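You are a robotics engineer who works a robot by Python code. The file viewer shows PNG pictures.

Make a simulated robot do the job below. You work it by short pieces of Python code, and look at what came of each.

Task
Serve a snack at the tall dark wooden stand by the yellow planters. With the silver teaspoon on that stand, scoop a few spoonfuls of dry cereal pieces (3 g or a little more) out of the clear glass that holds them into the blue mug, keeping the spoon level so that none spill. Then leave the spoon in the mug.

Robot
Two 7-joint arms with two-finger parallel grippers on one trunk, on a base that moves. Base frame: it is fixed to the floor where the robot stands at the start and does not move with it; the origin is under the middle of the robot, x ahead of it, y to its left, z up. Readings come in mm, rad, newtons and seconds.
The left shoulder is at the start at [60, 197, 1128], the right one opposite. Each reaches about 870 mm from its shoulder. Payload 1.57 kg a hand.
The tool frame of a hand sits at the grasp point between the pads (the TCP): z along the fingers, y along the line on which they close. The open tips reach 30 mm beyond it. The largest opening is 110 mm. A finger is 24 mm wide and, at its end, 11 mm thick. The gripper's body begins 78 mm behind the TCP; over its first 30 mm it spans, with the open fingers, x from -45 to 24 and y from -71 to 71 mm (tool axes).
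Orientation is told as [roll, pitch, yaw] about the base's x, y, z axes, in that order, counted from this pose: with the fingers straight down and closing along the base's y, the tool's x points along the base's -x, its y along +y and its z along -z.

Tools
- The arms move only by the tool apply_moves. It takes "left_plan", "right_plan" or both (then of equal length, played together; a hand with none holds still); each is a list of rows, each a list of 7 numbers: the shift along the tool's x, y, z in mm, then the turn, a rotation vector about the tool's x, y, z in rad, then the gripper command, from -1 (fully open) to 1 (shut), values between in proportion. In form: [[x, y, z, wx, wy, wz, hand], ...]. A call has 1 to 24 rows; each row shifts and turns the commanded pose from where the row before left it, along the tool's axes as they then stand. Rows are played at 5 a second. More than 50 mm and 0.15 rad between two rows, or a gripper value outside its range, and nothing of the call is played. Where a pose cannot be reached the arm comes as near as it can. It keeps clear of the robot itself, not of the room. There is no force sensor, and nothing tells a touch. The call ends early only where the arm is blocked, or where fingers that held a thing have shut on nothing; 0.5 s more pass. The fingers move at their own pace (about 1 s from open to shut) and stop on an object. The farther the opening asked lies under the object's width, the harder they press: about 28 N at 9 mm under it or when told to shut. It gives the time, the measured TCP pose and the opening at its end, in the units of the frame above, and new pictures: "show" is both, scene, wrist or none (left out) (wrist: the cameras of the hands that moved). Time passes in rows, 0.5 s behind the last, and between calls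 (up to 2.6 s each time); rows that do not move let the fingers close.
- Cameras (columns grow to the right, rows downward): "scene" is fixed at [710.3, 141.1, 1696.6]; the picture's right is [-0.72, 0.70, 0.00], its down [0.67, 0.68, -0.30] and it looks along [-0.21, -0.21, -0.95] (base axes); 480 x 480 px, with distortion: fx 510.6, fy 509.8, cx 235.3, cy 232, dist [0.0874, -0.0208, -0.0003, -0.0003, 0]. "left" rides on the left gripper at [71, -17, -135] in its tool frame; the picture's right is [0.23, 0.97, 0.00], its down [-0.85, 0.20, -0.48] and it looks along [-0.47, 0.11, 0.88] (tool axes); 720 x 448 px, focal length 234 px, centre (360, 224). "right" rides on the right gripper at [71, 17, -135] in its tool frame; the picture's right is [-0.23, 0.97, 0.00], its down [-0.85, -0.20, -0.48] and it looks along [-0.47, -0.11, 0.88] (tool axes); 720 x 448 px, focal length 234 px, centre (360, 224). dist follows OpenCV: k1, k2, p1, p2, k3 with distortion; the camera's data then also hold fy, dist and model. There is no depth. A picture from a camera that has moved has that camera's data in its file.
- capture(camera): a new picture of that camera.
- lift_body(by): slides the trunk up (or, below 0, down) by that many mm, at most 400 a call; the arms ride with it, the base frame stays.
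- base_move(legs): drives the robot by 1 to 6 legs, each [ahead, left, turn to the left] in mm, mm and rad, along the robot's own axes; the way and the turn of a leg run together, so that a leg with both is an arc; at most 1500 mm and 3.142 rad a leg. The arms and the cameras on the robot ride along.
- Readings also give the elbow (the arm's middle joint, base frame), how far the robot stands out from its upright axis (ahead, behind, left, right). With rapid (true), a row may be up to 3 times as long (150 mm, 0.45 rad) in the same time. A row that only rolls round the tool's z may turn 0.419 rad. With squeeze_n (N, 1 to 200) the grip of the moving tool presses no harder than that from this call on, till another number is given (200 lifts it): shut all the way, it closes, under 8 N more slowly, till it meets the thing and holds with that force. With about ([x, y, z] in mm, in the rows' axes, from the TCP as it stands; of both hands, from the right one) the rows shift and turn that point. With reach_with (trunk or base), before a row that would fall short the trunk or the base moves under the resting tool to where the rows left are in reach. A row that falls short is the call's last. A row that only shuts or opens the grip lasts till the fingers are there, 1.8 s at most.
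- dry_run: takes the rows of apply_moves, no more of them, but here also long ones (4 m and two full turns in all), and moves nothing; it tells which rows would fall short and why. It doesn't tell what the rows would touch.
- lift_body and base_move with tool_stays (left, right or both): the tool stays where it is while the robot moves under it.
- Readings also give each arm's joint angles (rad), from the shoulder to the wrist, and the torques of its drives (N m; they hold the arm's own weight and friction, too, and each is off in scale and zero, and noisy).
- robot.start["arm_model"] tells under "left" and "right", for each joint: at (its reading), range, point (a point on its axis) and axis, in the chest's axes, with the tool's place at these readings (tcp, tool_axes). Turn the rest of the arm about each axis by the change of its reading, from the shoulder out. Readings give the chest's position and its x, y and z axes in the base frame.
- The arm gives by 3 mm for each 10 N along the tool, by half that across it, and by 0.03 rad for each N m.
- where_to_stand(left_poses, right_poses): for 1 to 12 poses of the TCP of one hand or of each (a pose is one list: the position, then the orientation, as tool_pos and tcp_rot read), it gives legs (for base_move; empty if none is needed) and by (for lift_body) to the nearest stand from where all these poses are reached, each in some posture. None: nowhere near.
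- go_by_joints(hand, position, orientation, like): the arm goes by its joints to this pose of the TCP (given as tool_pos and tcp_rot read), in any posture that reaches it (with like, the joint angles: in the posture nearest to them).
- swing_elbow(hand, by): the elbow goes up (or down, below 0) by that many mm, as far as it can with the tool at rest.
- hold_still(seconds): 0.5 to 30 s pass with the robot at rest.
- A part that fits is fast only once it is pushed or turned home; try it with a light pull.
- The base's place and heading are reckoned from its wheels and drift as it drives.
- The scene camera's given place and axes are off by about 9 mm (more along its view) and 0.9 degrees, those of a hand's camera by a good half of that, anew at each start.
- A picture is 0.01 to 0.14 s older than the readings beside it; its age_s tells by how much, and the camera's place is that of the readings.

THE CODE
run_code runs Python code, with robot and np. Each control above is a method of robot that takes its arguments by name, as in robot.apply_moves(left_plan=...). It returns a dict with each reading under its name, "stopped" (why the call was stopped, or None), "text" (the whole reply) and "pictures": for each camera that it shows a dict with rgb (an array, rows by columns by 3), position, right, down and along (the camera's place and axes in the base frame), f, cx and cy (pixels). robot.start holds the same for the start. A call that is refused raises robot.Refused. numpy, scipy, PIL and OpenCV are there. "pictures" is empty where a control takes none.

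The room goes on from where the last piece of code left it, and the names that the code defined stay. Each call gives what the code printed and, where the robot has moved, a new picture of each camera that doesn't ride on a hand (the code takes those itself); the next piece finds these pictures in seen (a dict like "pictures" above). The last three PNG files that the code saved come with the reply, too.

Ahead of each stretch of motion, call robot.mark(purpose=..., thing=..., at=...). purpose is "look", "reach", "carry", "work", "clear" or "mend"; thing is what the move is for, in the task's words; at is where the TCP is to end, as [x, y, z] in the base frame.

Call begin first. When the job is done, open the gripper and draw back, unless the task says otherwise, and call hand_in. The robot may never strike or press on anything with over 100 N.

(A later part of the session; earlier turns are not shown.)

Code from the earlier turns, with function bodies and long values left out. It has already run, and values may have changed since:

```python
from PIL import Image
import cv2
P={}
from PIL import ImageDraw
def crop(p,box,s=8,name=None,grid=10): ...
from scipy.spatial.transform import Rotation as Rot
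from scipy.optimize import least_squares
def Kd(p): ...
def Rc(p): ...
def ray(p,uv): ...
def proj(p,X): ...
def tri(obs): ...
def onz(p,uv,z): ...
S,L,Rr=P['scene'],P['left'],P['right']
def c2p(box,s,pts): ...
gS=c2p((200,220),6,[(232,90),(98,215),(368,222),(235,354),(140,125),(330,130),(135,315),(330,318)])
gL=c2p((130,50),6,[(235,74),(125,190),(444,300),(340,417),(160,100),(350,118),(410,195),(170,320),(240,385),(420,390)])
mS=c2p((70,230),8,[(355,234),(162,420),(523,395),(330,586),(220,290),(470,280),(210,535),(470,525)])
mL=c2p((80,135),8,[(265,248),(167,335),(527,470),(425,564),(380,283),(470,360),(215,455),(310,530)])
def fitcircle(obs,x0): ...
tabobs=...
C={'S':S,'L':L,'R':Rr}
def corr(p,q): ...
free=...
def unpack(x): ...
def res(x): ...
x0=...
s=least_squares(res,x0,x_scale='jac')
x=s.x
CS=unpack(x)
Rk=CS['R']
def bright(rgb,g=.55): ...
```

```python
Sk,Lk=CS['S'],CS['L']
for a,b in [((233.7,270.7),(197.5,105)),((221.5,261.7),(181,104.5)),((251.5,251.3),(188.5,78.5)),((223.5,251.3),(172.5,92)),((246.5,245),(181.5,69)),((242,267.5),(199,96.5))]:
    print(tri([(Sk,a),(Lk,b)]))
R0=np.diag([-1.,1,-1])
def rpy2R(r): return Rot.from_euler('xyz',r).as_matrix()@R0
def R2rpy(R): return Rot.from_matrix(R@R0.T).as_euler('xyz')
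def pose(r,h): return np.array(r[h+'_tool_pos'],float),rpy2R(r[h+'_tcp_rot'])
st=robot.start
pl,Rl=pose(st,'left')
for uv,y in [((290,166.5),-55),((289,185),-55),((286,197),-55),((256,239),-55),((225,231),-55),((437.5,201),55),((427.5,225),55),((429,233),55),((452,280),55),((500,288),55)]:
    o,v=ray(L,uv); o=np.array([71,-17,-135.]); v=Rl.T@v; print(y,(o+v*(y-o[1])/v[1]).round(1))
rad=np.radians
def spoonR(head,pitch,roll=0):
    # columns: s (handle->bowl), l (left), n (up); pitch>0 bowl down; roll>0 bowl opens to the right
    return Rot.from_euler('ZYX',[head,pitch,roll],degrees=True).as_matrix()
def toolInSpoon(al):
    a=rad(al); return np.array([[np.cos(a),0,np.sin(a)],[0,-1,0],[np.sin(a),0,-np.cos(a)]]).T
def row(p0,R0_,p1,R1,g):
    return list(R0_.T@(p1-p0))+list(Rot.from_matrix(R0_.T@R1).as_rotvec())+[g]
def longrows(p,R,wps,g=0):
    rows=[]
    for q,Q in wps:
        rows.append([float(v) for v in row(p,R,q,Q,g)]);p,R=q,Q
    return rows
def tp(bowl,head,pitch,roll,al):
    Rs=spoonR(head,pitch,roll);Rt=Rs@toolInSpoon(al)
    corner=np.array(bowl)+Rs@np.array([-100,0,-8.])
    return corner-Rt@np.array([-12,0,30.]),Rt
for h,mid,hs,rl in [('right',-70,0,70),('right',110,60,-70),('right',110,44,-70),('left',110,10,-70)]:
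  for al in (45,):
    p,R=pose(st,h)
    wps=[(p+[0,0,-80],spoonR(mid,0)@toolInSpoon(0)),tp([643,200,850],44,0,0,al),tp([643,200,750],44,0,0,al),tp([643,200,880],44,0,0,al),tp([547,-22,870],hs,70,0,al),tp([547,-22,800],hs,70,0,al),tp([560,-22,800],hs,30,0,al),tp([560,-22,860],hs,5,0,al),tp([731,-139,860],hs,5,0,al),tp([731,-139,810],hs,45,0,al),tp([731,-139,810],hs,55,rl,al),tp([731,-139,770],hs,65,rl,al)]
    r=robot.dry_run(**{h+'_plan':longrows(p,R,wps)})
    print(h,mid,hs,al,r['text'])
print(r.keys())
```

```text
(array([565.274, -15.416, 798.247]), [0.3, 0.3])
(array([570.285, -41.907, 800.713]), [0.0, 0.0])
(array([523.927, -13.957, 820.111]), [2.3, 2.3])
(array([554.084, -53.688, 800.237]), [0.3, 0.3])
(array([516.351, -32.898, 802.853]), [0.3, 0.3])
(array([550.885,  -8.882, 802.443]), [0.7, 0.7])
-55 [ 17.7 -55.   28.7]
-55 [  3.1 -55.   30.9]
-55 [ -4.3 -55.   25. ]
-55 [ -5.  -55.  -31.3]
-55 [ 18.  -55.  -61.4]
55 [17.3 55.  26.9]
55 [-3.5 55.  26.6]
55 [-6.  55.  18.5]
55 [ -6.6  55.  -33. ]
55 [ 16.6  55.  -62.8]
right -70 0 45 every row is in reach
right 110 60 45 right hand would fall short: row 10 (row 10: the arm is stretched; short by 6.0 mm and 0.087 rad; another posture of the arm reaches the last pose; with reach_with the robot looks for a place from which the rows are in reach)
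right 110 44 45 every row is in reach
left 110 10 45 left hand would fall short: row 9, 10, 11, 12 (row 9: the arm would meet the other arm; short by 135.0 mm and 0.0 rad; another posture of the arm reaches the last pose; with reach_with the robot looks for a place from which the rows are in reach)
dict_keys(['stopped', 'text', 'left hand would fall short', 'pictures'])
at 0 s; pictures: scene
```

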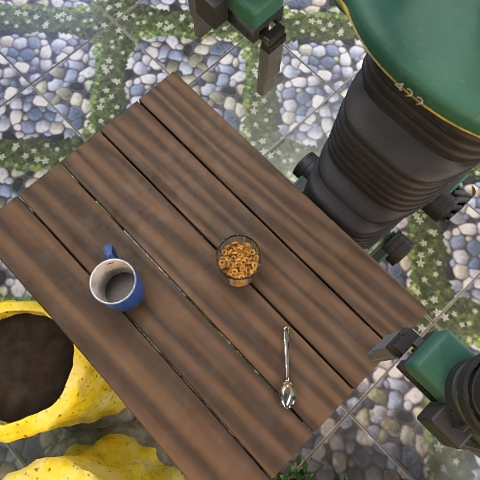

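```python
AM=st['arm_model']
def fk(h,q,chest=np.array([1.7,.2,1126.6])):
    m=AM[h];R=np.eye(3);t=np.zeros(3);pts=[]
    for i in range(7):
        a=np.array(m['axis'][i]);p=np.array(m['point'][i]);pts.append(R@p+t+chest)
        Ri=Rot.from_rotvec(a/np.linalg.norm(a)*(q[i]-m['at'][i])).as_matrix()
        t=t+R@(p-Ri@p);R=R@Ri
    return R@np.array(m['tcp'])+t+chest,R@np.array(m['tool_axes']).T,np.array(pts)
def ik(h,p,R,q0,w=1.0):
    rg=np.array(AM[h]['range']);mid=rg.mean(1);hw=(rg[:,1]-rg[:,0])/2
    def f(q):
        a,A,_=fk(h,q);return np.r_[a-p,300*Rot.from_matrix(A.T@R).as_rotvec(),w*(q-q0),.3*w*((q-mid)/hw)**5]
    s=least_squares(f,np.clip(q0,rg[:,0]+1e-3,rg[:,1]-1e-3),bounds=(rg[:,0],rg[:,1]));return s.x,np.linalg.norm(s.fun[:6])
def interp(p0,R0_,p1,R1,t): return p0+(p1-p0)*t,R0_@Rot.from_rotvec(t*Rot.from_matrix(R0_.T@R1).as_rotvec()).as_matrix()
def simik(h,wps,q,n=5):
    p,R,_=fk(h,q)
    for a,A in wps:
        for t in np.linspace(0,1,n+1)[1:]:
            q,e=ik(h,*interp(p,R,a,A,t),q)
        p,R=a,A;print('  ',q.round(2),round(e,1),fk(h,q)[2][3].round(0))
    return q
for h,mid,hs,rl,al in [('right',-70,0,70,40),('right',-70,-20,70,40),('right',110,44,-70,40)]:
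    p,R=pose(st,h)
    wps=[(p+[0,0,-80],spoonR(mid,0)@toolInSpoon(0)),tp([643,200,850],44,0,0,al),tp([643,200,750],44,0,0,al),tp([643,200,880],44,0,0,al),tp([547,-22,870],hs,70,0,al),tp([547,-22,800],hs,70,0,al),tp([560,-22,800],hs,30,0,al),tp([560,-22,860],hs,5,0,al),tp([731,-139,860],hs,5,0,al),tp([731,-139,810],hs,45,0,al),tp([731,-139,810],hs,55,rl,al),tp([731,-139,770],hs,65,rl,al)]
    print(h,mid,hs);simik(h,wps,np.array(AM[h]['at']))
crop(bright(Rr['rgb']),(180,150,540,310),4,'b.png')
```

```text
right -70 0
   [ 0.21  0.16  0.28  2.03 -0.05  0.96 -1.82] 0.0 [ 142. -205. 1429.]
   [-0.55  0.85 -0.06  1.75 -0.96 -0.25 -2.37] 0.0 [ 280.  -66. 1306.]
   [-0.68  1.14 -0.24  1.63 -0.73 -0.44 -2.46] 0.0 [ 295.  -17. 1226.]
   [-0.53  0.78 -0.04  1.77 -1.16 -0.21 -2.18] 0.0 [ 270.  -76. 1325.]
   [-0.39  1.29 -0.53  0.41 -2.53 -2.01  0.21] 0.1 [ 350.  -97. 1185.]
   [-0.42  1.37 -0.58  0.5  -2.48 -1.87  0.15] 0.0 [ 350.  -88. 1160.]
   [-1.02  0.8  -0.73  1.92 -2.29 -0.57 -0.23] 0.0 [ 206.   -5. 1325.]
   [-0.84  0.55 -0.25  2.33 -2.32  0.31 -0.2 ] 0.0 [ 193.  -62. 1376.]
   [-0.22  0.74 -0.1   1.85 -2.6   0.05 -0.38] 0.0 [ 289. -151. 1334.]
   [-0.15  1.44 -0.52  0.23 -2.62 -1.57  0.04] 7.8 [ 370. -169. 1137.]
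   [ 0.14  1.27 -0.23  0.82 -2.04 -1.32  0.3 ] 0.0 [ 362. -249. 1187.]
   [ 0.19  1.6  -0.27  0.23 -2.08 -1.51  0.67] 16.1 [ 362. -264. 1086.]
right -70 -20
   [ 0.21  0.16  0.28  2.03 -0.05  0.96 -1.82] 0.0 [ 142. -205. 1429.]
   [-0.55  0.85 -0.06  1.75 -0.96 -0.25 -2.37] 0.0 [ 280.  -66. 1306.]
   [-0.68  1.14 -0.24  1.63 -0.73 -0.44 -2.46] 0.0 [ 295.  -17. 1226.]
   [-0.53  0.78 -0.04  1.77 -1.16 -0.21 -2.18] 0.0 [ 270.  -76. 1325.]
   [-0.01  1.19  0.68  0.71 -0.26  1.76 -2.35] 0.0 [ 357. -171. 1219.]
   [-0.01  1.28  0.66  0.75 -0.29  1.63 -2.38] 0.0 [ 365. -173. 1190.]
   [-0.21  0.75  0.4   1.8  -0.71  0.64 -1.72] 0.0 [ 286. -135. 1334.]
   [-0.76  0.63  0.01  2.08 -1.36  0.56 -0.79] 0.0 [ 213.  -51. 1357.]
   [-0.3   0.81  0.02  1.69 -1.24  0.4  -1.37] 0.0 [ 296. -124. 1318.]
   [-0.04  1.45  0.65  0.23 -0.61  1.56 -2.61] 10.8 [ 370. -162. 1137.]
   [ 0.72  1.27  0.96  1.35 -0.16  0.54 -2.1 ] 0.0 [ 306. -375. 1200.]
   [ 0.59  1.41  0.92  1.01 -0.14  0.82 -2.05] 0.0 [ 332. -348. 1155.]
right 110 44
   [ 0.03  0.15  0.09  2.03 -0.02  0.96  1.29] 0.0 [ 141. -197. 1429.]
   [-0.11  0.93  0.5   1.75  0.67 -0.16  1.98] 0.0 [ 323. -151. 1289.]
   [-0.05  1.25  0.59  1.63  0.48 -0.31  1.96] 0.0 [ 362. -163. 1198.]
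   [-0.16  0.83  0.44  1.77  0.73 -0.09  1.98] 0.0 [ 305. -143. 1313.]
   [-0.51  1.25 -0.39  0.48  0.15  1.92  2.67] 0.0 [ 332.  -61. 1196.]
   [-0.52  1.33 -0.41  0.55  0.18  1.78  2.69] 0.0 [ 334.  -55. 1171.]
   [-0.39  0.67 -0.22  1.9   0.5   0.49  2.17] 0.0 [ 266. -121. 1350.]
   [ 0.73  0.76  0.84  2.27  0.54 -0.12  1.66] 0.0 [ 249. -333. 1336.]
   [0.51 0.96 0.43 1.47 0.4  0.48 1.74] 0.0 [ 305. -317. 1279.]
   [-0.05  1.43 -0.07  0.23  0.01  1.52  2.42] 15.1 [ 371. -183. 1137.]
   [-0.75  1.05 -0.69  1.56 -0.57  0.23  2.44] 0.0 [ 283.  -21. 1258.]
   [-0.65  1.17 -0.56  1.31 -0.53  0.49  2.27] 0.0 [ 307.  -31. 1222.]
at 0 s; pictures: b.png
```

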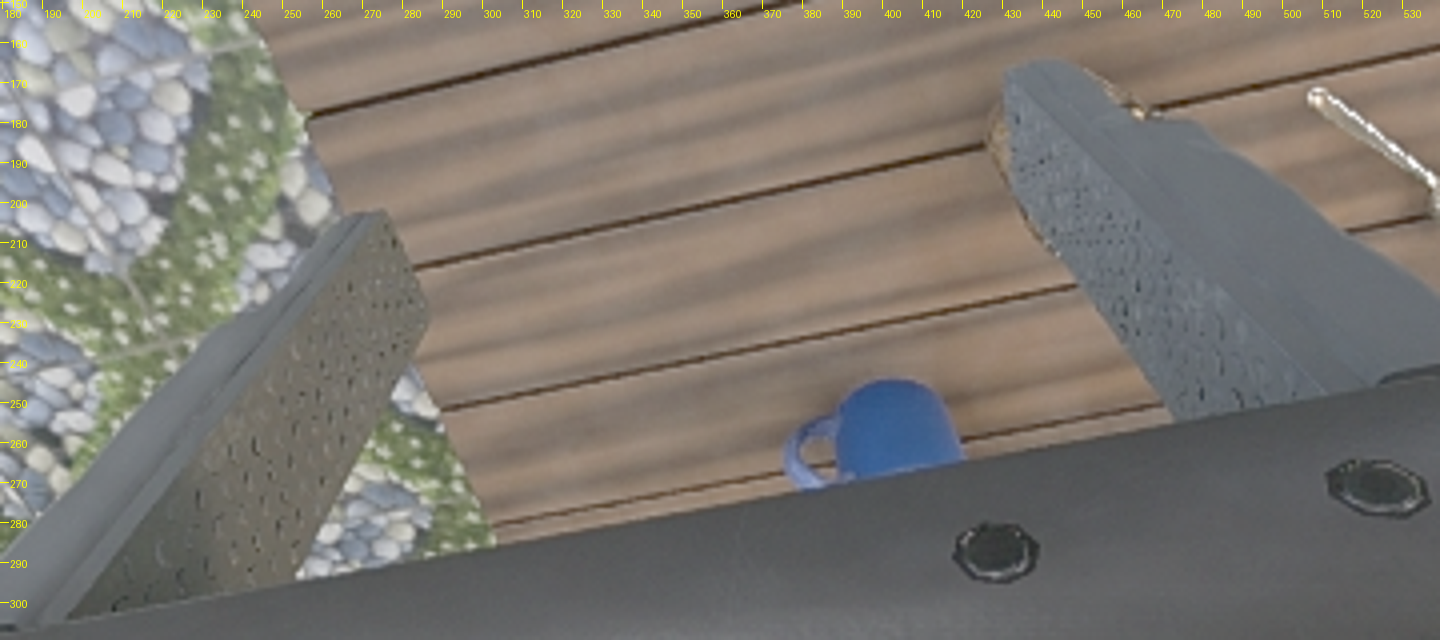

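```python
pr,RR=pose(st,'right')
for nm,p,Rt,o,uvs in [('R',Rr,RR,np.array([71,17,-135.]),[(300,628),(1085,490),(175,762),(1225,600),(1262,592),(1155,475),(190,785),(1190,635)]),('L',L,Rl,np.array([71,-17,-135.]),[(380,462),(1095,602),(275,545),(1180,718),(228,540),(300,578),(1160,722)])]:
    for uv in uvs:
        _,v=ray(p,np.array(uv)/2);v=Rt.T@v;print(nm,uv,(o+v*(24-o[0])/v[0]).round(1))
def box(x,y,z): 
    c=np.array([[a,b,d] for a in x for b in y for d in z],float)
    return [(c[i],c[j]) for i in range(8) for j in range(i) if bin(i^j).count('1')==1]
def overlay(p,bx,s,lines,name,g=.7,col=(255,0,0)):
    im=crop(bright(p['rgb'],g),bx,s);d=ImageDraw.Draw(im)
    for l in lines:
        uv=(proj(p,np.array(l))+.5-bx[:2])*s
        if len(uv)==1: d.ellipse([uv[0,0]-2,uv[0,1]-2,uv[0,0]+2,uv[0,1]+2],outline=col)
        else: d.line([tuple(u) for u in uv],fill=col)
    im.save(name);return im
ed=box((-12,12),(55,66),(-78,30))+box((-12,12),(-55,-66),(-78,30))+box((-45,24),(-71,71),(-108,-78))
overlay(Sk,(170,0,310,110),7,[[pr+RR@a,pr+RR@b] for a,b in ed],'a.png')
overlay(Sk,(350,310,480,480),6,[[pl+Rl@a,pl+Rl@b] for a,b in ed],'b.png')
```

```text
R (300, 628) [ 24.  -67.5 -79.6]
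R (1085, 490) [ 24.   58.2 -80.4]
R (175, 762) [  24.   -66.7 -101.1]
R (1225, 600) [  24.    58.6 -100.6]
R (1262, 592) [  24.    62.2 -100.3]
R (1155, 475) [ 24.   67.6 -79.9]
R (190, 785) [  24.   -60.5 -104.5]
R (1190, 635) [  24.    52.7 -103.8]
L (380, 462) [ 24.  -59.4 -73.1]
L (1095, 602) [ 24.   62.4 -75. ]
L (275, 545) [ 24.  -59.4 -92.4]
L (1180, 718) [ 24.   58.4 -96.5]
L (228, 540) [ 24.  -64.1 -92.7]
L (300, 578) [ 24.  -53.7 -96.4]
L (1160, 722) [ 24.   54.2 -97.6]
at 0 s; pictures: a.png, b.png
```

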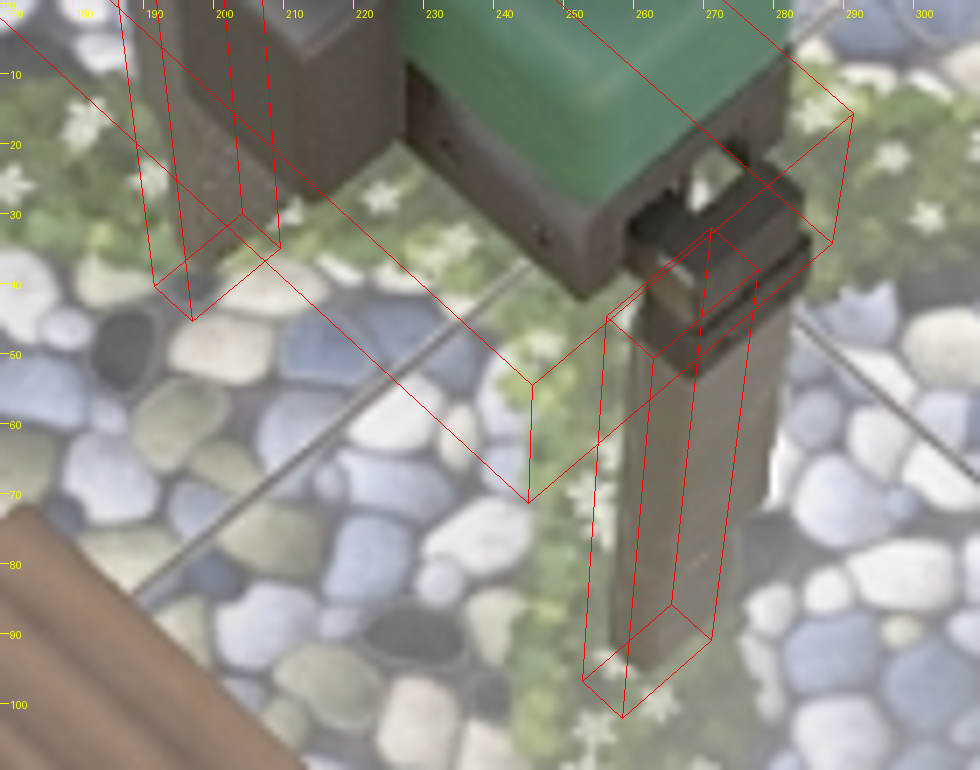

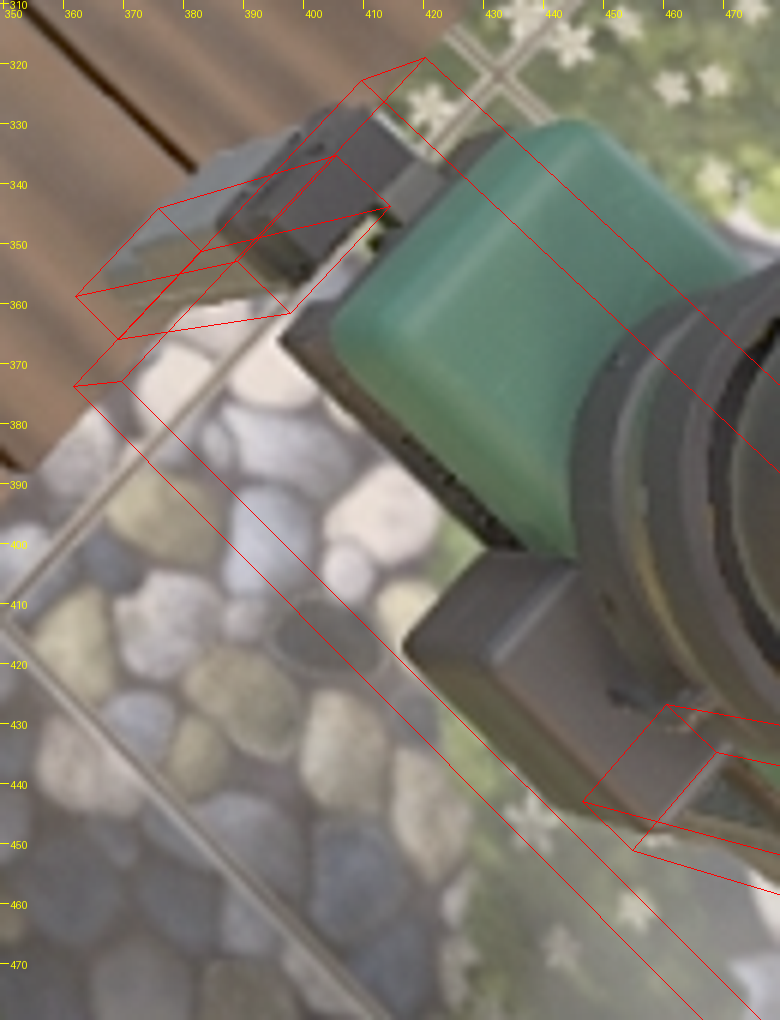

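```python
for hs,hm in [(44,44),(60,50),(75,50)]:
    al=35;h='right';p,R=pose(st,h)
    wps=[(np.array([500,-60,1010.]),spoonR(112,0)@toolInSpoon(17)),tp([643,200,850],44,0,0,al),tp([643,200,750],44,0,0,al),tp([643,200,880],44,0,0,al),tp([537,-32,870],hs,62,0,al),tp([537,-32,810],hs,62,0,al),tp([555,-12,800],hs,38,0,al),tp([555,-12,850],hs,3,0,al),tp([731,-139,855],hm,3,0,al),tp([731,-139,820],hm,25,-10,al),tp([731,-139,810],hm,45,-80,al),tp([731,-139,770],hm,60,-80,al)]
    print(hs,hm,robot.dry_run(right_plan=longrows(p,R,wps))['text']);simik(h,wps,np.array(AM[h]['at']))
```

```text
44 44 right hand would fall short: row 11, 12 (row 11: the arm would meet the robot's body; short by 10.0 mm and 0.506 rad; another posture of the arm reaches the last pose; with reach_with the robot looks for a place from which the rows are in reach)
   [-0.09  0.55  0.08  1.58  0.28  1.1   1.21] 0.0 [ 249. -177. 1375.]
   [-0.37  0.87  0.19  1.67  0.93  0.05  1.9 ] 0.0 [ 299.  -98. 1303.]
   [-0.19  1.18  0.44  1.56  0.75 -0.17  1.84] 0.0 [ 351. -127. 1217.]
   [-0.44  0.79  0.08  1.69  0.89  0.13  2.  ] 0.0 [ 279.  -89. 1322.]
   [-0.64  1.05 -0.56  0.95  0.24  1.65  2.57] 0.0 [ 298.  -43. 1258.]
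   [-0.65  1.14 -0.57  0.99  0.29  1.54  2.57] 0.0 [ 305.  -35. 1231.]
   [-0.69  0.84 -0.53  1.63  0.48  0.86  2.34] 0.0 [ 264.  -52. 1314.]
   [ 0.62  0.76  0.78  2.25  0.73 -0.13  1.53] 0.0 [ 262. -313. 1335.]
   [0.37 0.95 0.25 1.43 0.53 0.54 1.69] 0.0 [ 316. -288. 1281.]
   [-0.09  0.99 -0.17  1.21  0.24  0.74  2.14] 0.0 [ 337. -179. 1271.]
   [-1.02  1.35 -1.01  1.78  0.09 -0.19  2.18] 0.0 [ 246.   49. 1179.]
   [-0.96  1.39 -0.97  1.53  0.    0.13  2.05] 0.0 [ 261.   39. 1165.]
60 50 every row is in reach
   [-0.09  0.55  0.08  1.58  0.28  1.1   1.21] 0.0 [ 249. -177. 1375.]
   [-0.37  0.87  0.19  1.67  0.93  0.05  1.9 ] 0.0 [ 299.  -98. 1303.]
   [-0.19  1.18  0.44  1.56  0.75 -0.17  1.84] 0.0 [ 351. -127. 1217.]
   [-0.44  0.79  0.08  1.69  0.89  0.13  2.  ] 0.0 [ 279.  -89. 1322.]
   [-0.69  1.   -0.55  1.05  0.14  1.54  2.35] 0.0 [ 285.  -35. 1271.]
   [-0.69  1.09 -0.54  1.07  0.18  1.43  2.37] 0.0 [ 294.  -26. 1244.]
   [-0.59  0.83 -0.44  1.58  0.38  0.85  2.11] 0.0 [ 276.  -70. 1313.]
   [0.27 0.68 0.26 2.06 1.11 0.38 0.97] 0.0 [ 275. -247. 1349.]
   [ 0.19  0.99 -0.06  1.3   0.85  0.76  1.44] 0.0 [ 333. -253. 1268.]
   [-0.18  1.04 -0.4   1.15  0.54  0.82  1.85] 0.0 [ 341. -160. 1257.]
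   [-0.83  1.16 -0.78  1.83  0.36 -0.39  1.59] 0.0 [ 277.    2. 1230.]
   [-0.93  1.35 -0.94  1.61  0.42 -0.03  1.53] 0.0 [ 266.   32. 1176.]
75 50 every row is in reach
   [-0.09  0.55  0.08  1.58  0.28  1.1   1.21] 0.0 [ 249. -177. 1375.]
   [-0.37  0.87  0.19  1.67  0.93  0.05  1.9 ] 0.0 [ 299.  -98. 1303.]
   [-0.19  1.18  0.44  1.56  0.75 -0.17  1.84] 0.0 [ 351. -127. 1217.]
   [-0.44  0.79  0.08  1.69  0.89  0.13  2.  ] 0.0 [ 279.  -89. 1322.]
   [-0.74  0.94 -0.54  1.15  0.05  1.4   2.16] 0.0 [ 270.  -29. 1285.]
   [-0.74  1.04 -0.53  1.18  0.08  1.29  2.18] 0.0 [ 281.  -20. 1259.]
   [-0.51  0.85 -0.37  1.52  0.3   0.86  1.89] 0.0 [ 287.  -83. 1308.]
   [0.19 0.77 0.13 1.81 0.83 0.65 1.03] 0.0 [ 297. -240. 1326.]
   [ 0.2   0.99 -0.06  1.3   0.84  0.76  1.45] 0.0 [ 333. -254. 1268.]
   [-0.18  1.04 -0.39  1.15  0.53  0.82  1.86] 0.0 [ 341. -160. 1257.]
   [-0.83  1.16 -0.79  1.83  0.36 -0.39  1.6 ] 0.0 [ 277.    3. 1229.]
   [-0.93  1.35 -0.94  1.61  0.41 -0.03  1.54] 0.0 [ 266.   32. 1176.]
at 0 s; pictures: scene
```

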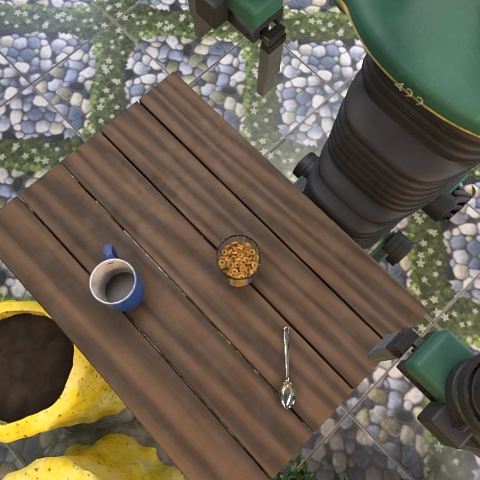

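```python
q0=np.array([0.19,0.99,-0.06,1.3,0.85,0.76,1.44])
for hm in (50,70,90):
  for pt in (50,60,70):
    for rl in (-50,-70,-90):
        a,A=tp([731,-139,810],hm,pt,rl,35);w=a-243*A[:,2];d=np.linalg.norm(w-[60,-197,1128])
        if d<620:
            q,e=ik('right',a,A,q0);print(hm,pt,rl,'tilt',round(np.degrees(np.arccos(np.cos(rad(pt))*np.cos(rad(rl))))),round(d),q.round(2),round(e,1),fk('right',q)[2][3].round(0))
```

```text
50 50 -50 tilt 66 527 [-0.77  1.19 -0.9   1.36  0.4   0.52  1.79] 0.0 [ 292.  -12. 1223.]
50 50 -70 tilt 77 468 [-0.87  1.17 -0.88  1.67  0.71  0.    1.3 ] 0.0 [ 270.   11. 1228.]
50 50 -90 tilt 90 426 [-0.55  1.01 -0.42  1.86  0.54 -0.67  0.97] 0.0 [ 306.  -64. 1265.]
50 60 -50 tilt 71 567 [-0.71  1.27 -0.89  1.08  0.2   0.79  1.9 ] 0.0 [ 307.  -20. 1198.]
50 60 -70 tilt 80 501 [-0.93  1.29 -1.03  1.5   0.48  0.28  1.52] 0.0 [ 264.   28. 1197.]
50 60 -90 tilt 90 447 [-0.78  1.09 -0.69  1.77  0.67 -0.37  0.9 ] 0.0 [ 280.  -12. 1248.]
50 70 -50 tilt 77 610 [-0.58  1.41 -0.83  0.65  0.06  1.15  1.92] 0.0 [ 333.  -48. 1153.]
50 70 -70 tilt 83 538 [-0.89  1.34 -1.03  1.29  0.24  0.53  1.65] 0.0 [ 275.   22. 1183.]
50 70 -90 tilt 90 475 [-0.96  1.26 -0.97  1.64  0.55 -0.03  1.1 ] 0.0 [ 257.   32. 1204.]
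70 50 -50 tilt 66 500 [-0.55  1.01 -0.63  1.5   0.43  0.2   1.23] 0.0 [ 306.  -69. 1270.]
70 50 -70 tilt 77 449 [-0.25  0.89 -0.21  1.76  0.28 -0.37  0.91] 0.0 [ 315. -141. 1298.]
70 50 -90 tilt 90 428 [-0.02  0.95 -0.07  1.86 -0.15 -0.79  0.91] 0.0 [ 333. -194. 1279.]
70 60 -50 tilt 71 525 [-0.7   1.13 -0.81  1.36  0.31  0.4   1.42] 0.0 [ 299.  -29. 1238.]
70 60 -70 tilt 80 466 [-0.57  0.97 -0.55  1.68  0.44 -0.18  0.89] 0.0 [ 299.  -66. 1279.]
70 60 -90 tilt 90 433 [-0.19  0.91 -0.18  1.83  0.01 -0.64  0.77] 0.0 [ 322. -153. 1291.]
70 70 -50 tilt 77 554 [-0.74  1.25 -0.88  1.18  0.16  0.61  1.55] 0.0 [ 299.  -13. 1206.]
70 70 -70 tilt 83 488 [-0.8   1.13 -0.84  1.57  0.4   0.05  1.05] 0.0 [ 281.   -7. 1239.]
70 70 -90 tilt 90 445 [-0.42  0.92 -0.37  1.78  0.18 -0.47  0.66] 0.0 [ 309. -101. 1289.]
90 50 -50 tilt 66 502 [-0.09  0.9  -0.11  1.5   0.23  0.07  0.79] 0.0 [ 324. -177. 1293.]
90 50 -70 tilt 77 471 [ 0.33  0.95  0.32  1.66 -0.32 -0.29  0.77] 0.0 [ 320. -275. 1282.]
90 50 -90 tilt 90 477 [ 0.33  1.04  0.15  1.63 -0.92 -0.68  1.12] 0.0 [ 331. -286. 1255.]
90 60 -50 tilt 71 505 [-0.42  0.95 -0.45  1.48  0.25  0.12  0.91] 0.0 [ 314. -102. 1282.]
90 60 -70 tilt 80 467 [ 0.02  0.88  0.03  1.68 -0.11 -0.29  0.71] 0.0 [ 321. -201. 1299.]
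90 60 -90 tilt 90 465 [ 0.29  0.97  0.19  1.69 -0.72 -0.55  0.83] 0.0 [ 325. -270. 1275.]
90 70 -50 tilt 77 513 [-0.66  1.08 -0.72  1.43  0.24  0.21  1.06] 0.0 [ 299.  -40. 1252.]
90 70 -70 tilt 83 468 [-0.31  0.89 -0.28  1.67  0.08 -0.25  0.65] 0.0 [ 312. -127. 1297.]
90 70 -90 tilt 90 457 [ 0.11  0.9   0.07  1.72 -0.48 -0.5   0.63] 0.0 [ 324. -225. 1292.]
at 0 s; pictures: none, as the robot has not moved
```

```python
from scipy.interpolate import PchipInterpolator
cmd={h:pose(st,h) for h in('left','right')}; grip={'left':-1.,'right':-1.}
LOG=[]
def mkrows(h,poses,gs):
    p,R=cmd[h];rows=[]
    for (a,A),g in zip(poses,gs):
        rows.append([float(v) for v in row(p,R,a,A,g)]);p,R=a,A
    return rows
def play(h,poses,g=None,show='both',**kw):
    gs=[grip[h] if g is None else g]*len(poses) if (g is None or np.isscalar(g)) else list(g)
    for i in range(0,len(poses),24):
        ps=poses[i:i+24];last=i+24>=len(poses)
        r=robot.apply_moves(**{h+'_plan':mkrows(h,ps,gs[i:i+24])},**({'show':show} if last and show else {}),**kw)
        cmd[h]=ps[-1];grip[h]=gs[i+len(ps)-1]
        a,A=pose(r,h);e=a-cmd[h][0];er=Rot.from_matrix(A@cmd[h][1].T).as_rotvec()
        print('t',r['t'],'pos',a,'err',e.round(1),er.round(3),'open',r[h+'_opening'],'q',np.round(r[h+'_joint angles'],2),r['stopped'])
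        LOG.append((h,cmd[h],r))
        if r['stopped'] or np.linalg.norm(e)>6:
            print(r['text']);cmd[h]=(a,A);break
    return r
def line(a0,a1,v=35,w=.12,ease=True,n=None):
    d=np.linalg.norm(a1[0]-a0[0]);an=np.linalg.norm(Rot.from_matrix(a0[1].T@a1[1]).as_rotvec())
    n=n or max(1,int(np.ceil(max(d/v,an/w)))+(1 if ease else 0))
    s=np.ones(n)
    if ease and n>2: s[0]=s[-1]=.5
    return [interp(*a0,*a1,t) for t in np.cumsum(s)/s.sum()]
def save(p,name,s=2,g=1): 
    im=Image.fromarray(bright(p['rgb'],g));im.resize((im.width*s,im.height*s),Image.LANCZOS).save(name)
robot.mark(purpose='reach',thing='silver teaspoon',at=[566,124,772])
W1=(np.array([505,-75,985.]),spoonR(105,0)@toolInSpoon(15))
r=play('right',line(cmd['right'],W1,w=.14),g=0.3)
V1=r['pictures']['right'];r1=r;save(V1,'a.png')
```

```text
t 3.4 pos [502.1 -76.6 987.5] err [-2.9 -1.6  2.5] [-0.002  0.    -0.001] open 39.1 q [-0.08  0.53  0.07  1.67  0.27  0.99  1.3 ] None
at 3 s; pictures: scene, a.png
```

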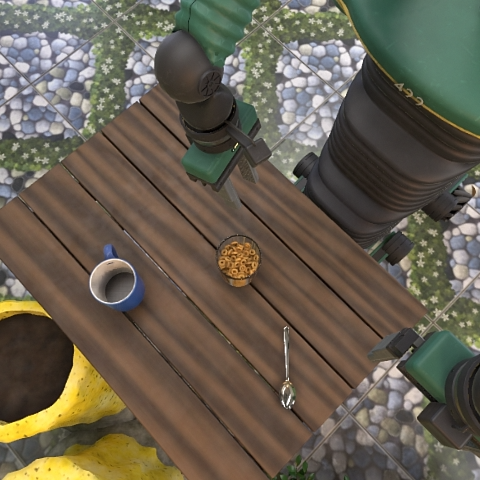

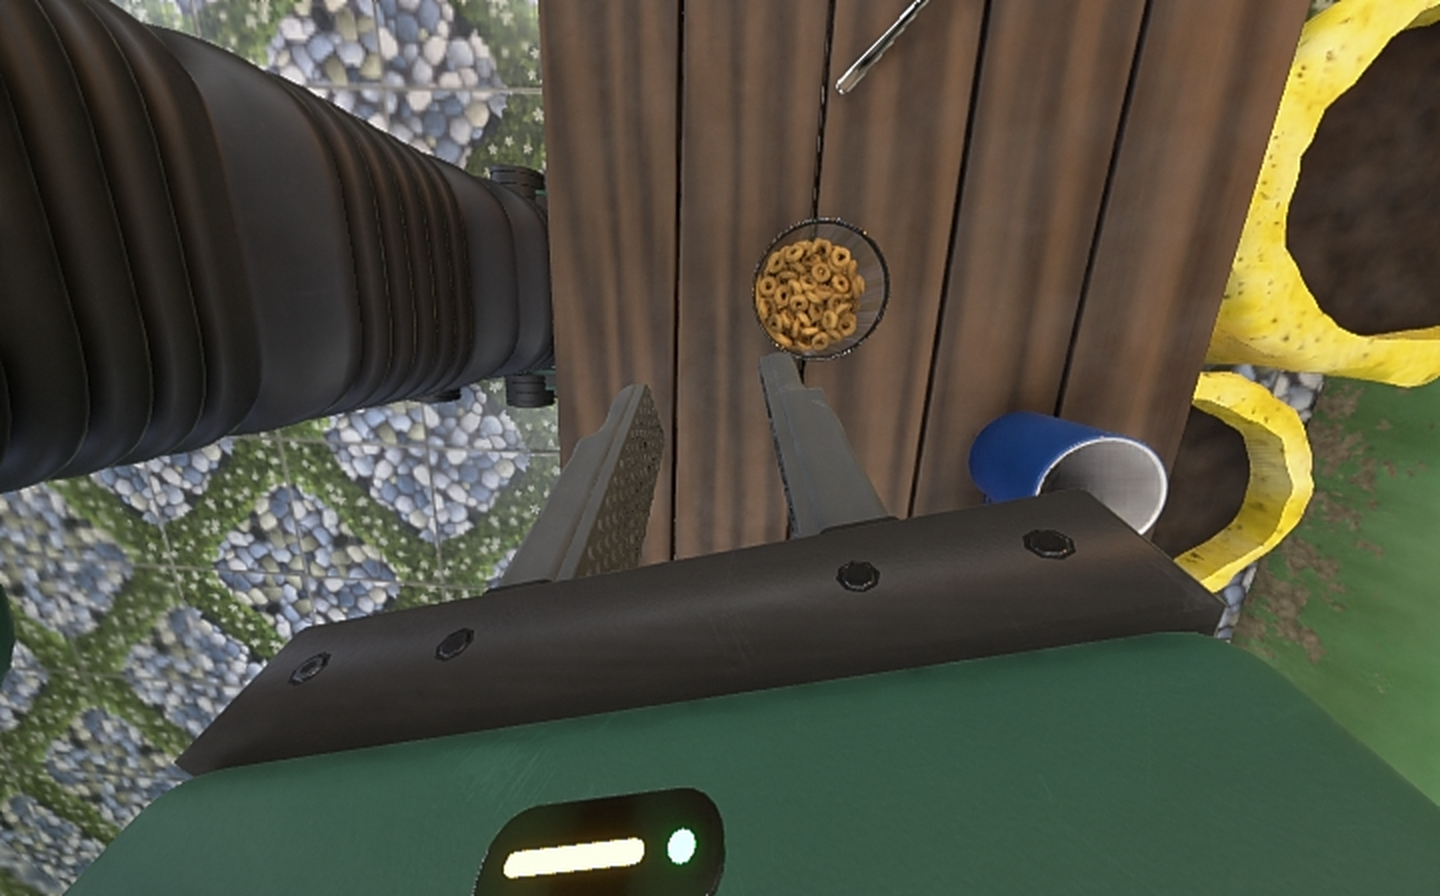

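```python
CAMT={'right':np.array([71,17,-135.]),'left':np.array([71,-17,-135.])}
def info(r,h='right',p=None):
    a,A=pose(r,h);f,F,_=fk(h,r[h+'_joint angles'],np.zeros(3));Cx=np.array(r['chest axes']).T
    print('read',a,'fk',(Cx@f+r['chest position']).round(1),'chest',r['chest position'],r['robot x, y, heading'],'trunk',r['trunk travel left (down, up)'])
    p=p or r['pictures'].get(h)
    if p: print(' cam in tool',A.T@(p['position']-a),Rot.from_matrix(A.T@Rc(p)).as_rotvec())
info(st,p=Rr);info(r1)
c=robot.capture(camera='right');print(c.keys(),c['pictures']['right']['position'],V1['position'])
V1b=c['pictures']['right'];S1=seen['scene']
print(np.abs(V1b['rgb'].astype(int)-V1['rgb']).mean(), cv2.phaseCorrelate(V1['rgb'][:200,300:600,0].astype(np.float32),V1b['rgb'][:200,300:600,0].astype(np.float32)))
W2=(np.array([545,90,880.]),spoonR(52,0)@toolInSpoon(32))
r=play('right',line(cmd['right'],W2,w=.14),g=0.4)
V2=r['pictures']['right'];r2=r;save(V2,'a.png');info(r2)
```

```text
read [ 413.9 -178.2 1116.9] fk [ 409.8 -178.5 1117.7] chest [1.7, 0.2, 1126.6] [0.8, -0.4, 0.001] trunk [-623.0, 367.0]
 cam in tool [  71.434   18.766 -133.747] [-0.354 -0.448  1.759]
read [502.1 -76.6 987.5] fk [498.9 -75.5 988.6] chest [2.2, 0.5, 1126.6] [0.8, -0.4, 0.001] trunk [-623.0, 367.0]
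 cam in tool [  73.087   17.394 -133.929] [-0.357 -0.45   1.758]
dict_keys(['stopped', 'text', 'taken', 'pictures']) [ 509.7  -37.1 1135.7] [ 509.7  -37.1 1135.7]
5.363739045965609 ((-0.0013289445072075523, 0.017510961519363377), 1.0045336353302001)
t 5.5 pos [545.1  89.7 881. ] err [ 0.1 -0.3  1. ] [-0.002  0.007 -0.003] open 32.9 q [-0.25  0.78  0.23  1.79  0.85  0.15  1.79] None
read [545.1  89.7 881. ] fk [541.1  89.6 883.3] chest [2.8, 1.5, 1127.9] [0.8, -0.4, 0.001] trunk [-623.0, 367.0]
 cam in tool [  70.469   13.053 -135.312] [-0.354 -0.445  1.757]
at 5 s; pictures: scene, a.png
```

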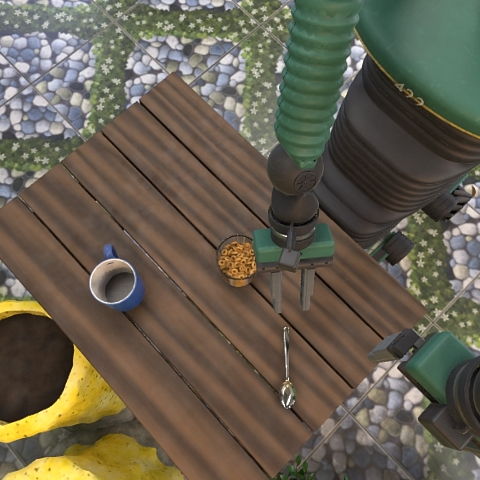

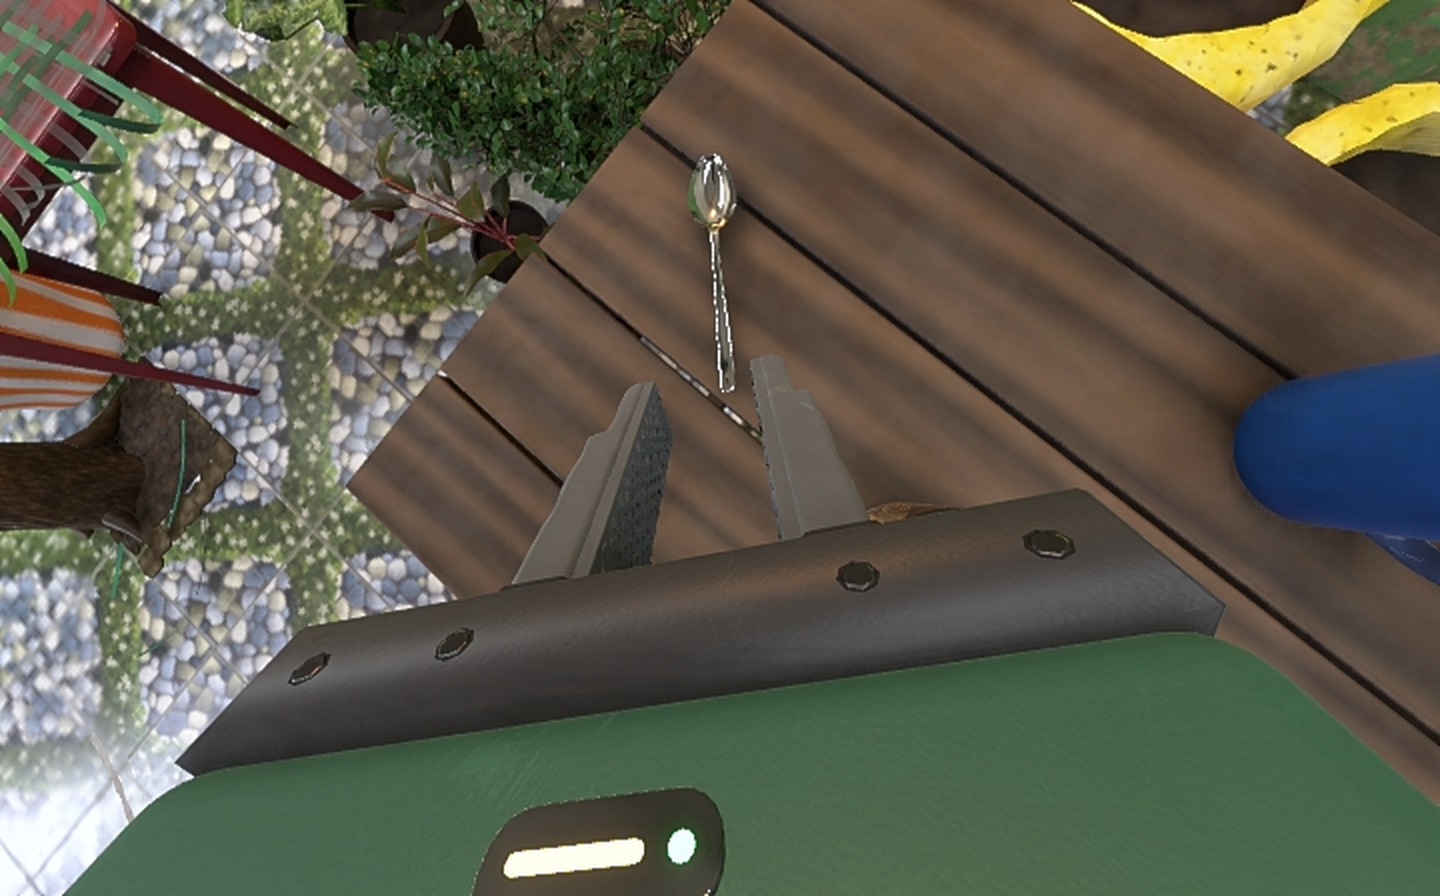

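```python
def cap(c,n=4):
    ps=[robot.capture(camera=c)['pictures'][c] for _ in range(n)]
    p=dict(ps[-1]);p['rgb']=np.mean([q['rgb'] for q in ps],0).round().astype(np.uint8);return p
V2=cap('right');S2=cap('scene');L2=cap('left')
print(V2['position'],L2['position'],L['position'])
crop(bright(V2['rgb'],.8),(290,60,420,240),6,'a.png')
crop(bright(V1['rgb'],.8),(365,0,475,190),6,'b.png')
save(L2,'c.png')
```

```text
[ 549.    72.5 1033.1] [ 489.7  259.  1244.9] [ 489.4  257.9 1244.3]
at 5 s; pictures: a.png, b.png, c.png
```

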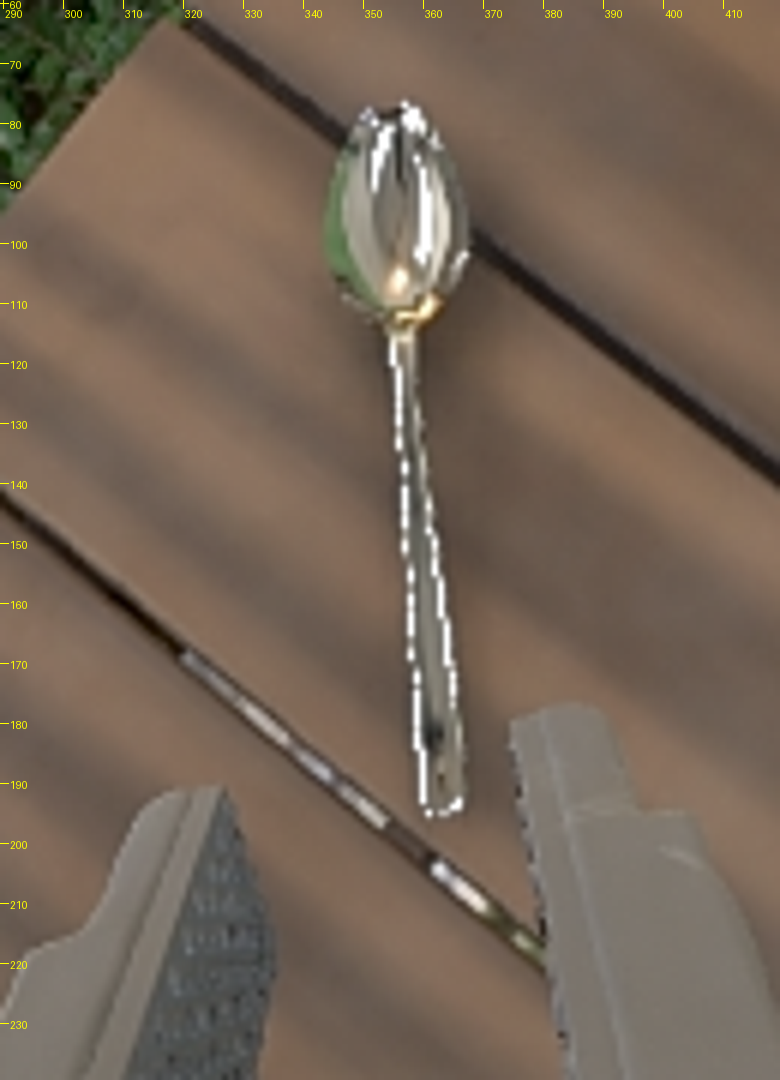

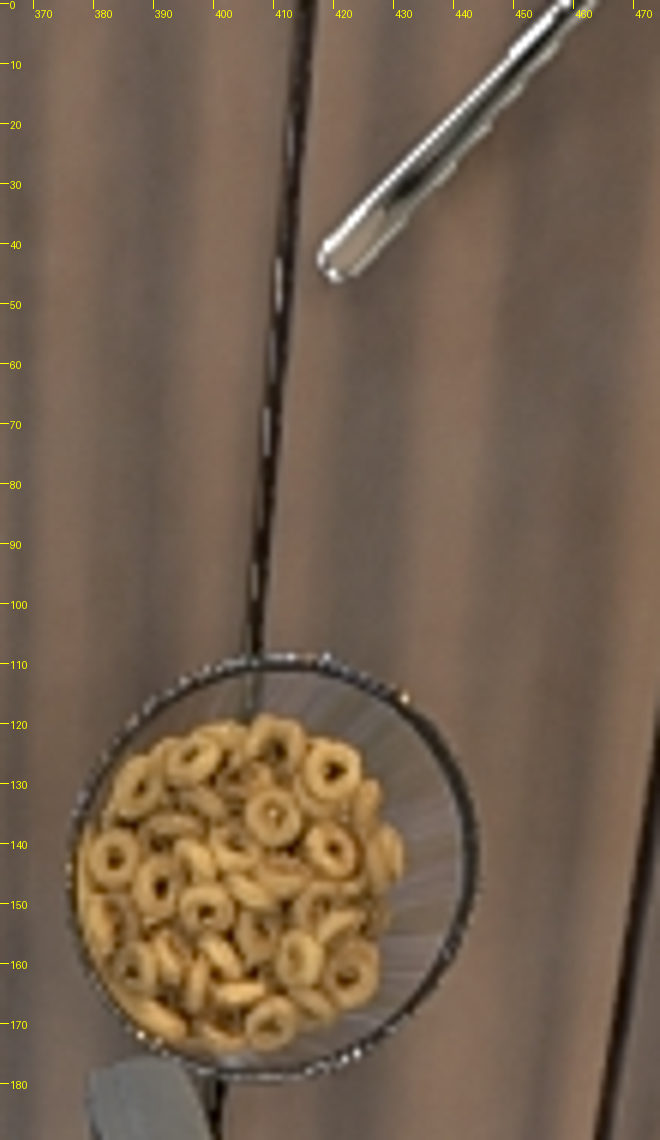

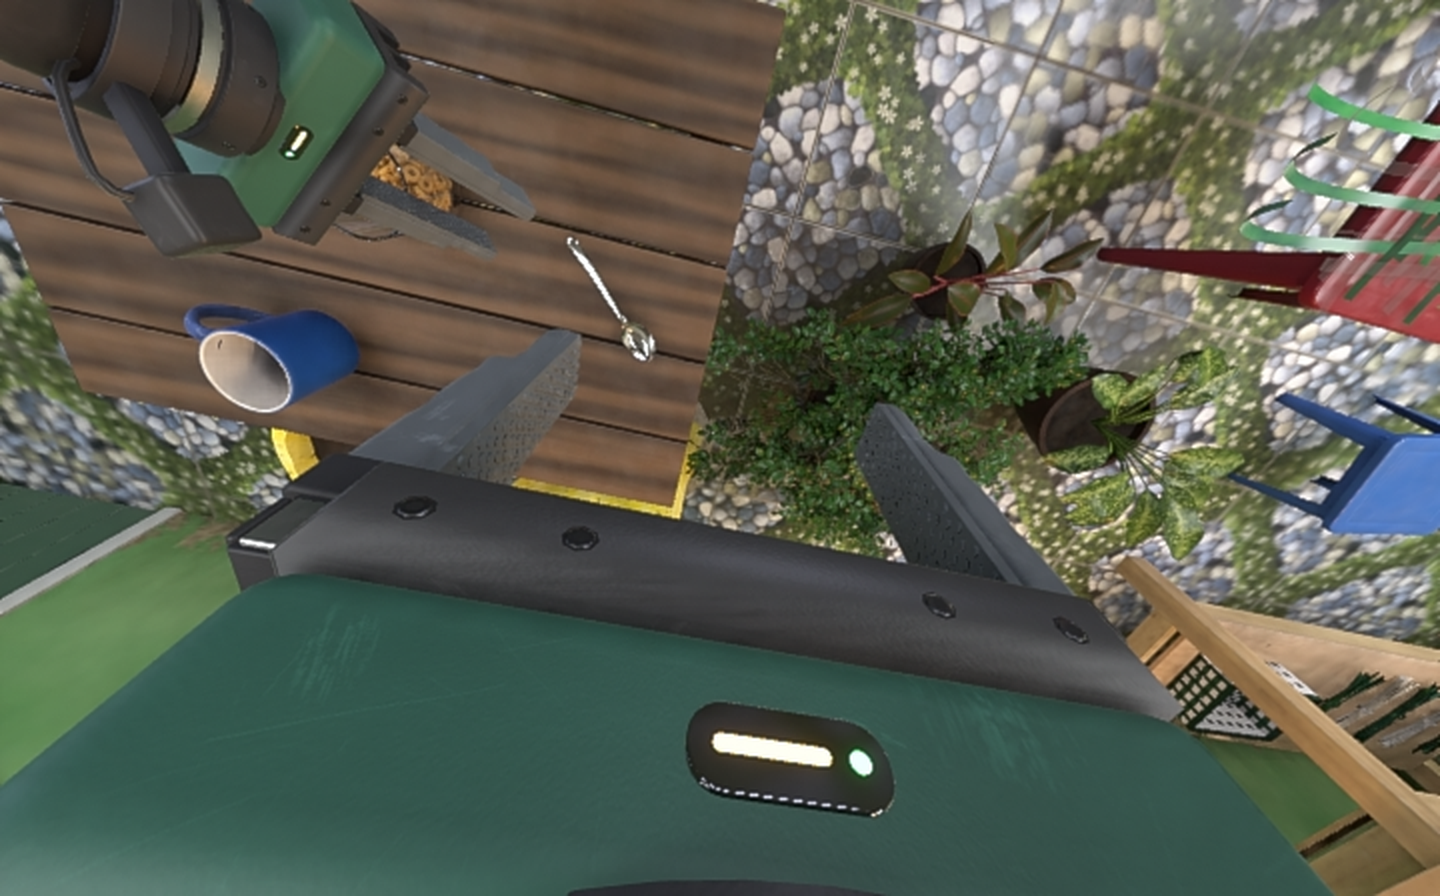

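```python
crop(bright(L2['rgb'],.7),(130,20,300,140),7,'a.png')
crop(bright(S2['rgb'],.7),(245,215,345,335),8,'b.png')
crop(bright(V2['rgb'],.7),(160,0,400,260),4,'c.png')
```

```text
at 5 s; pictures: a.png, b.png, c.png
```

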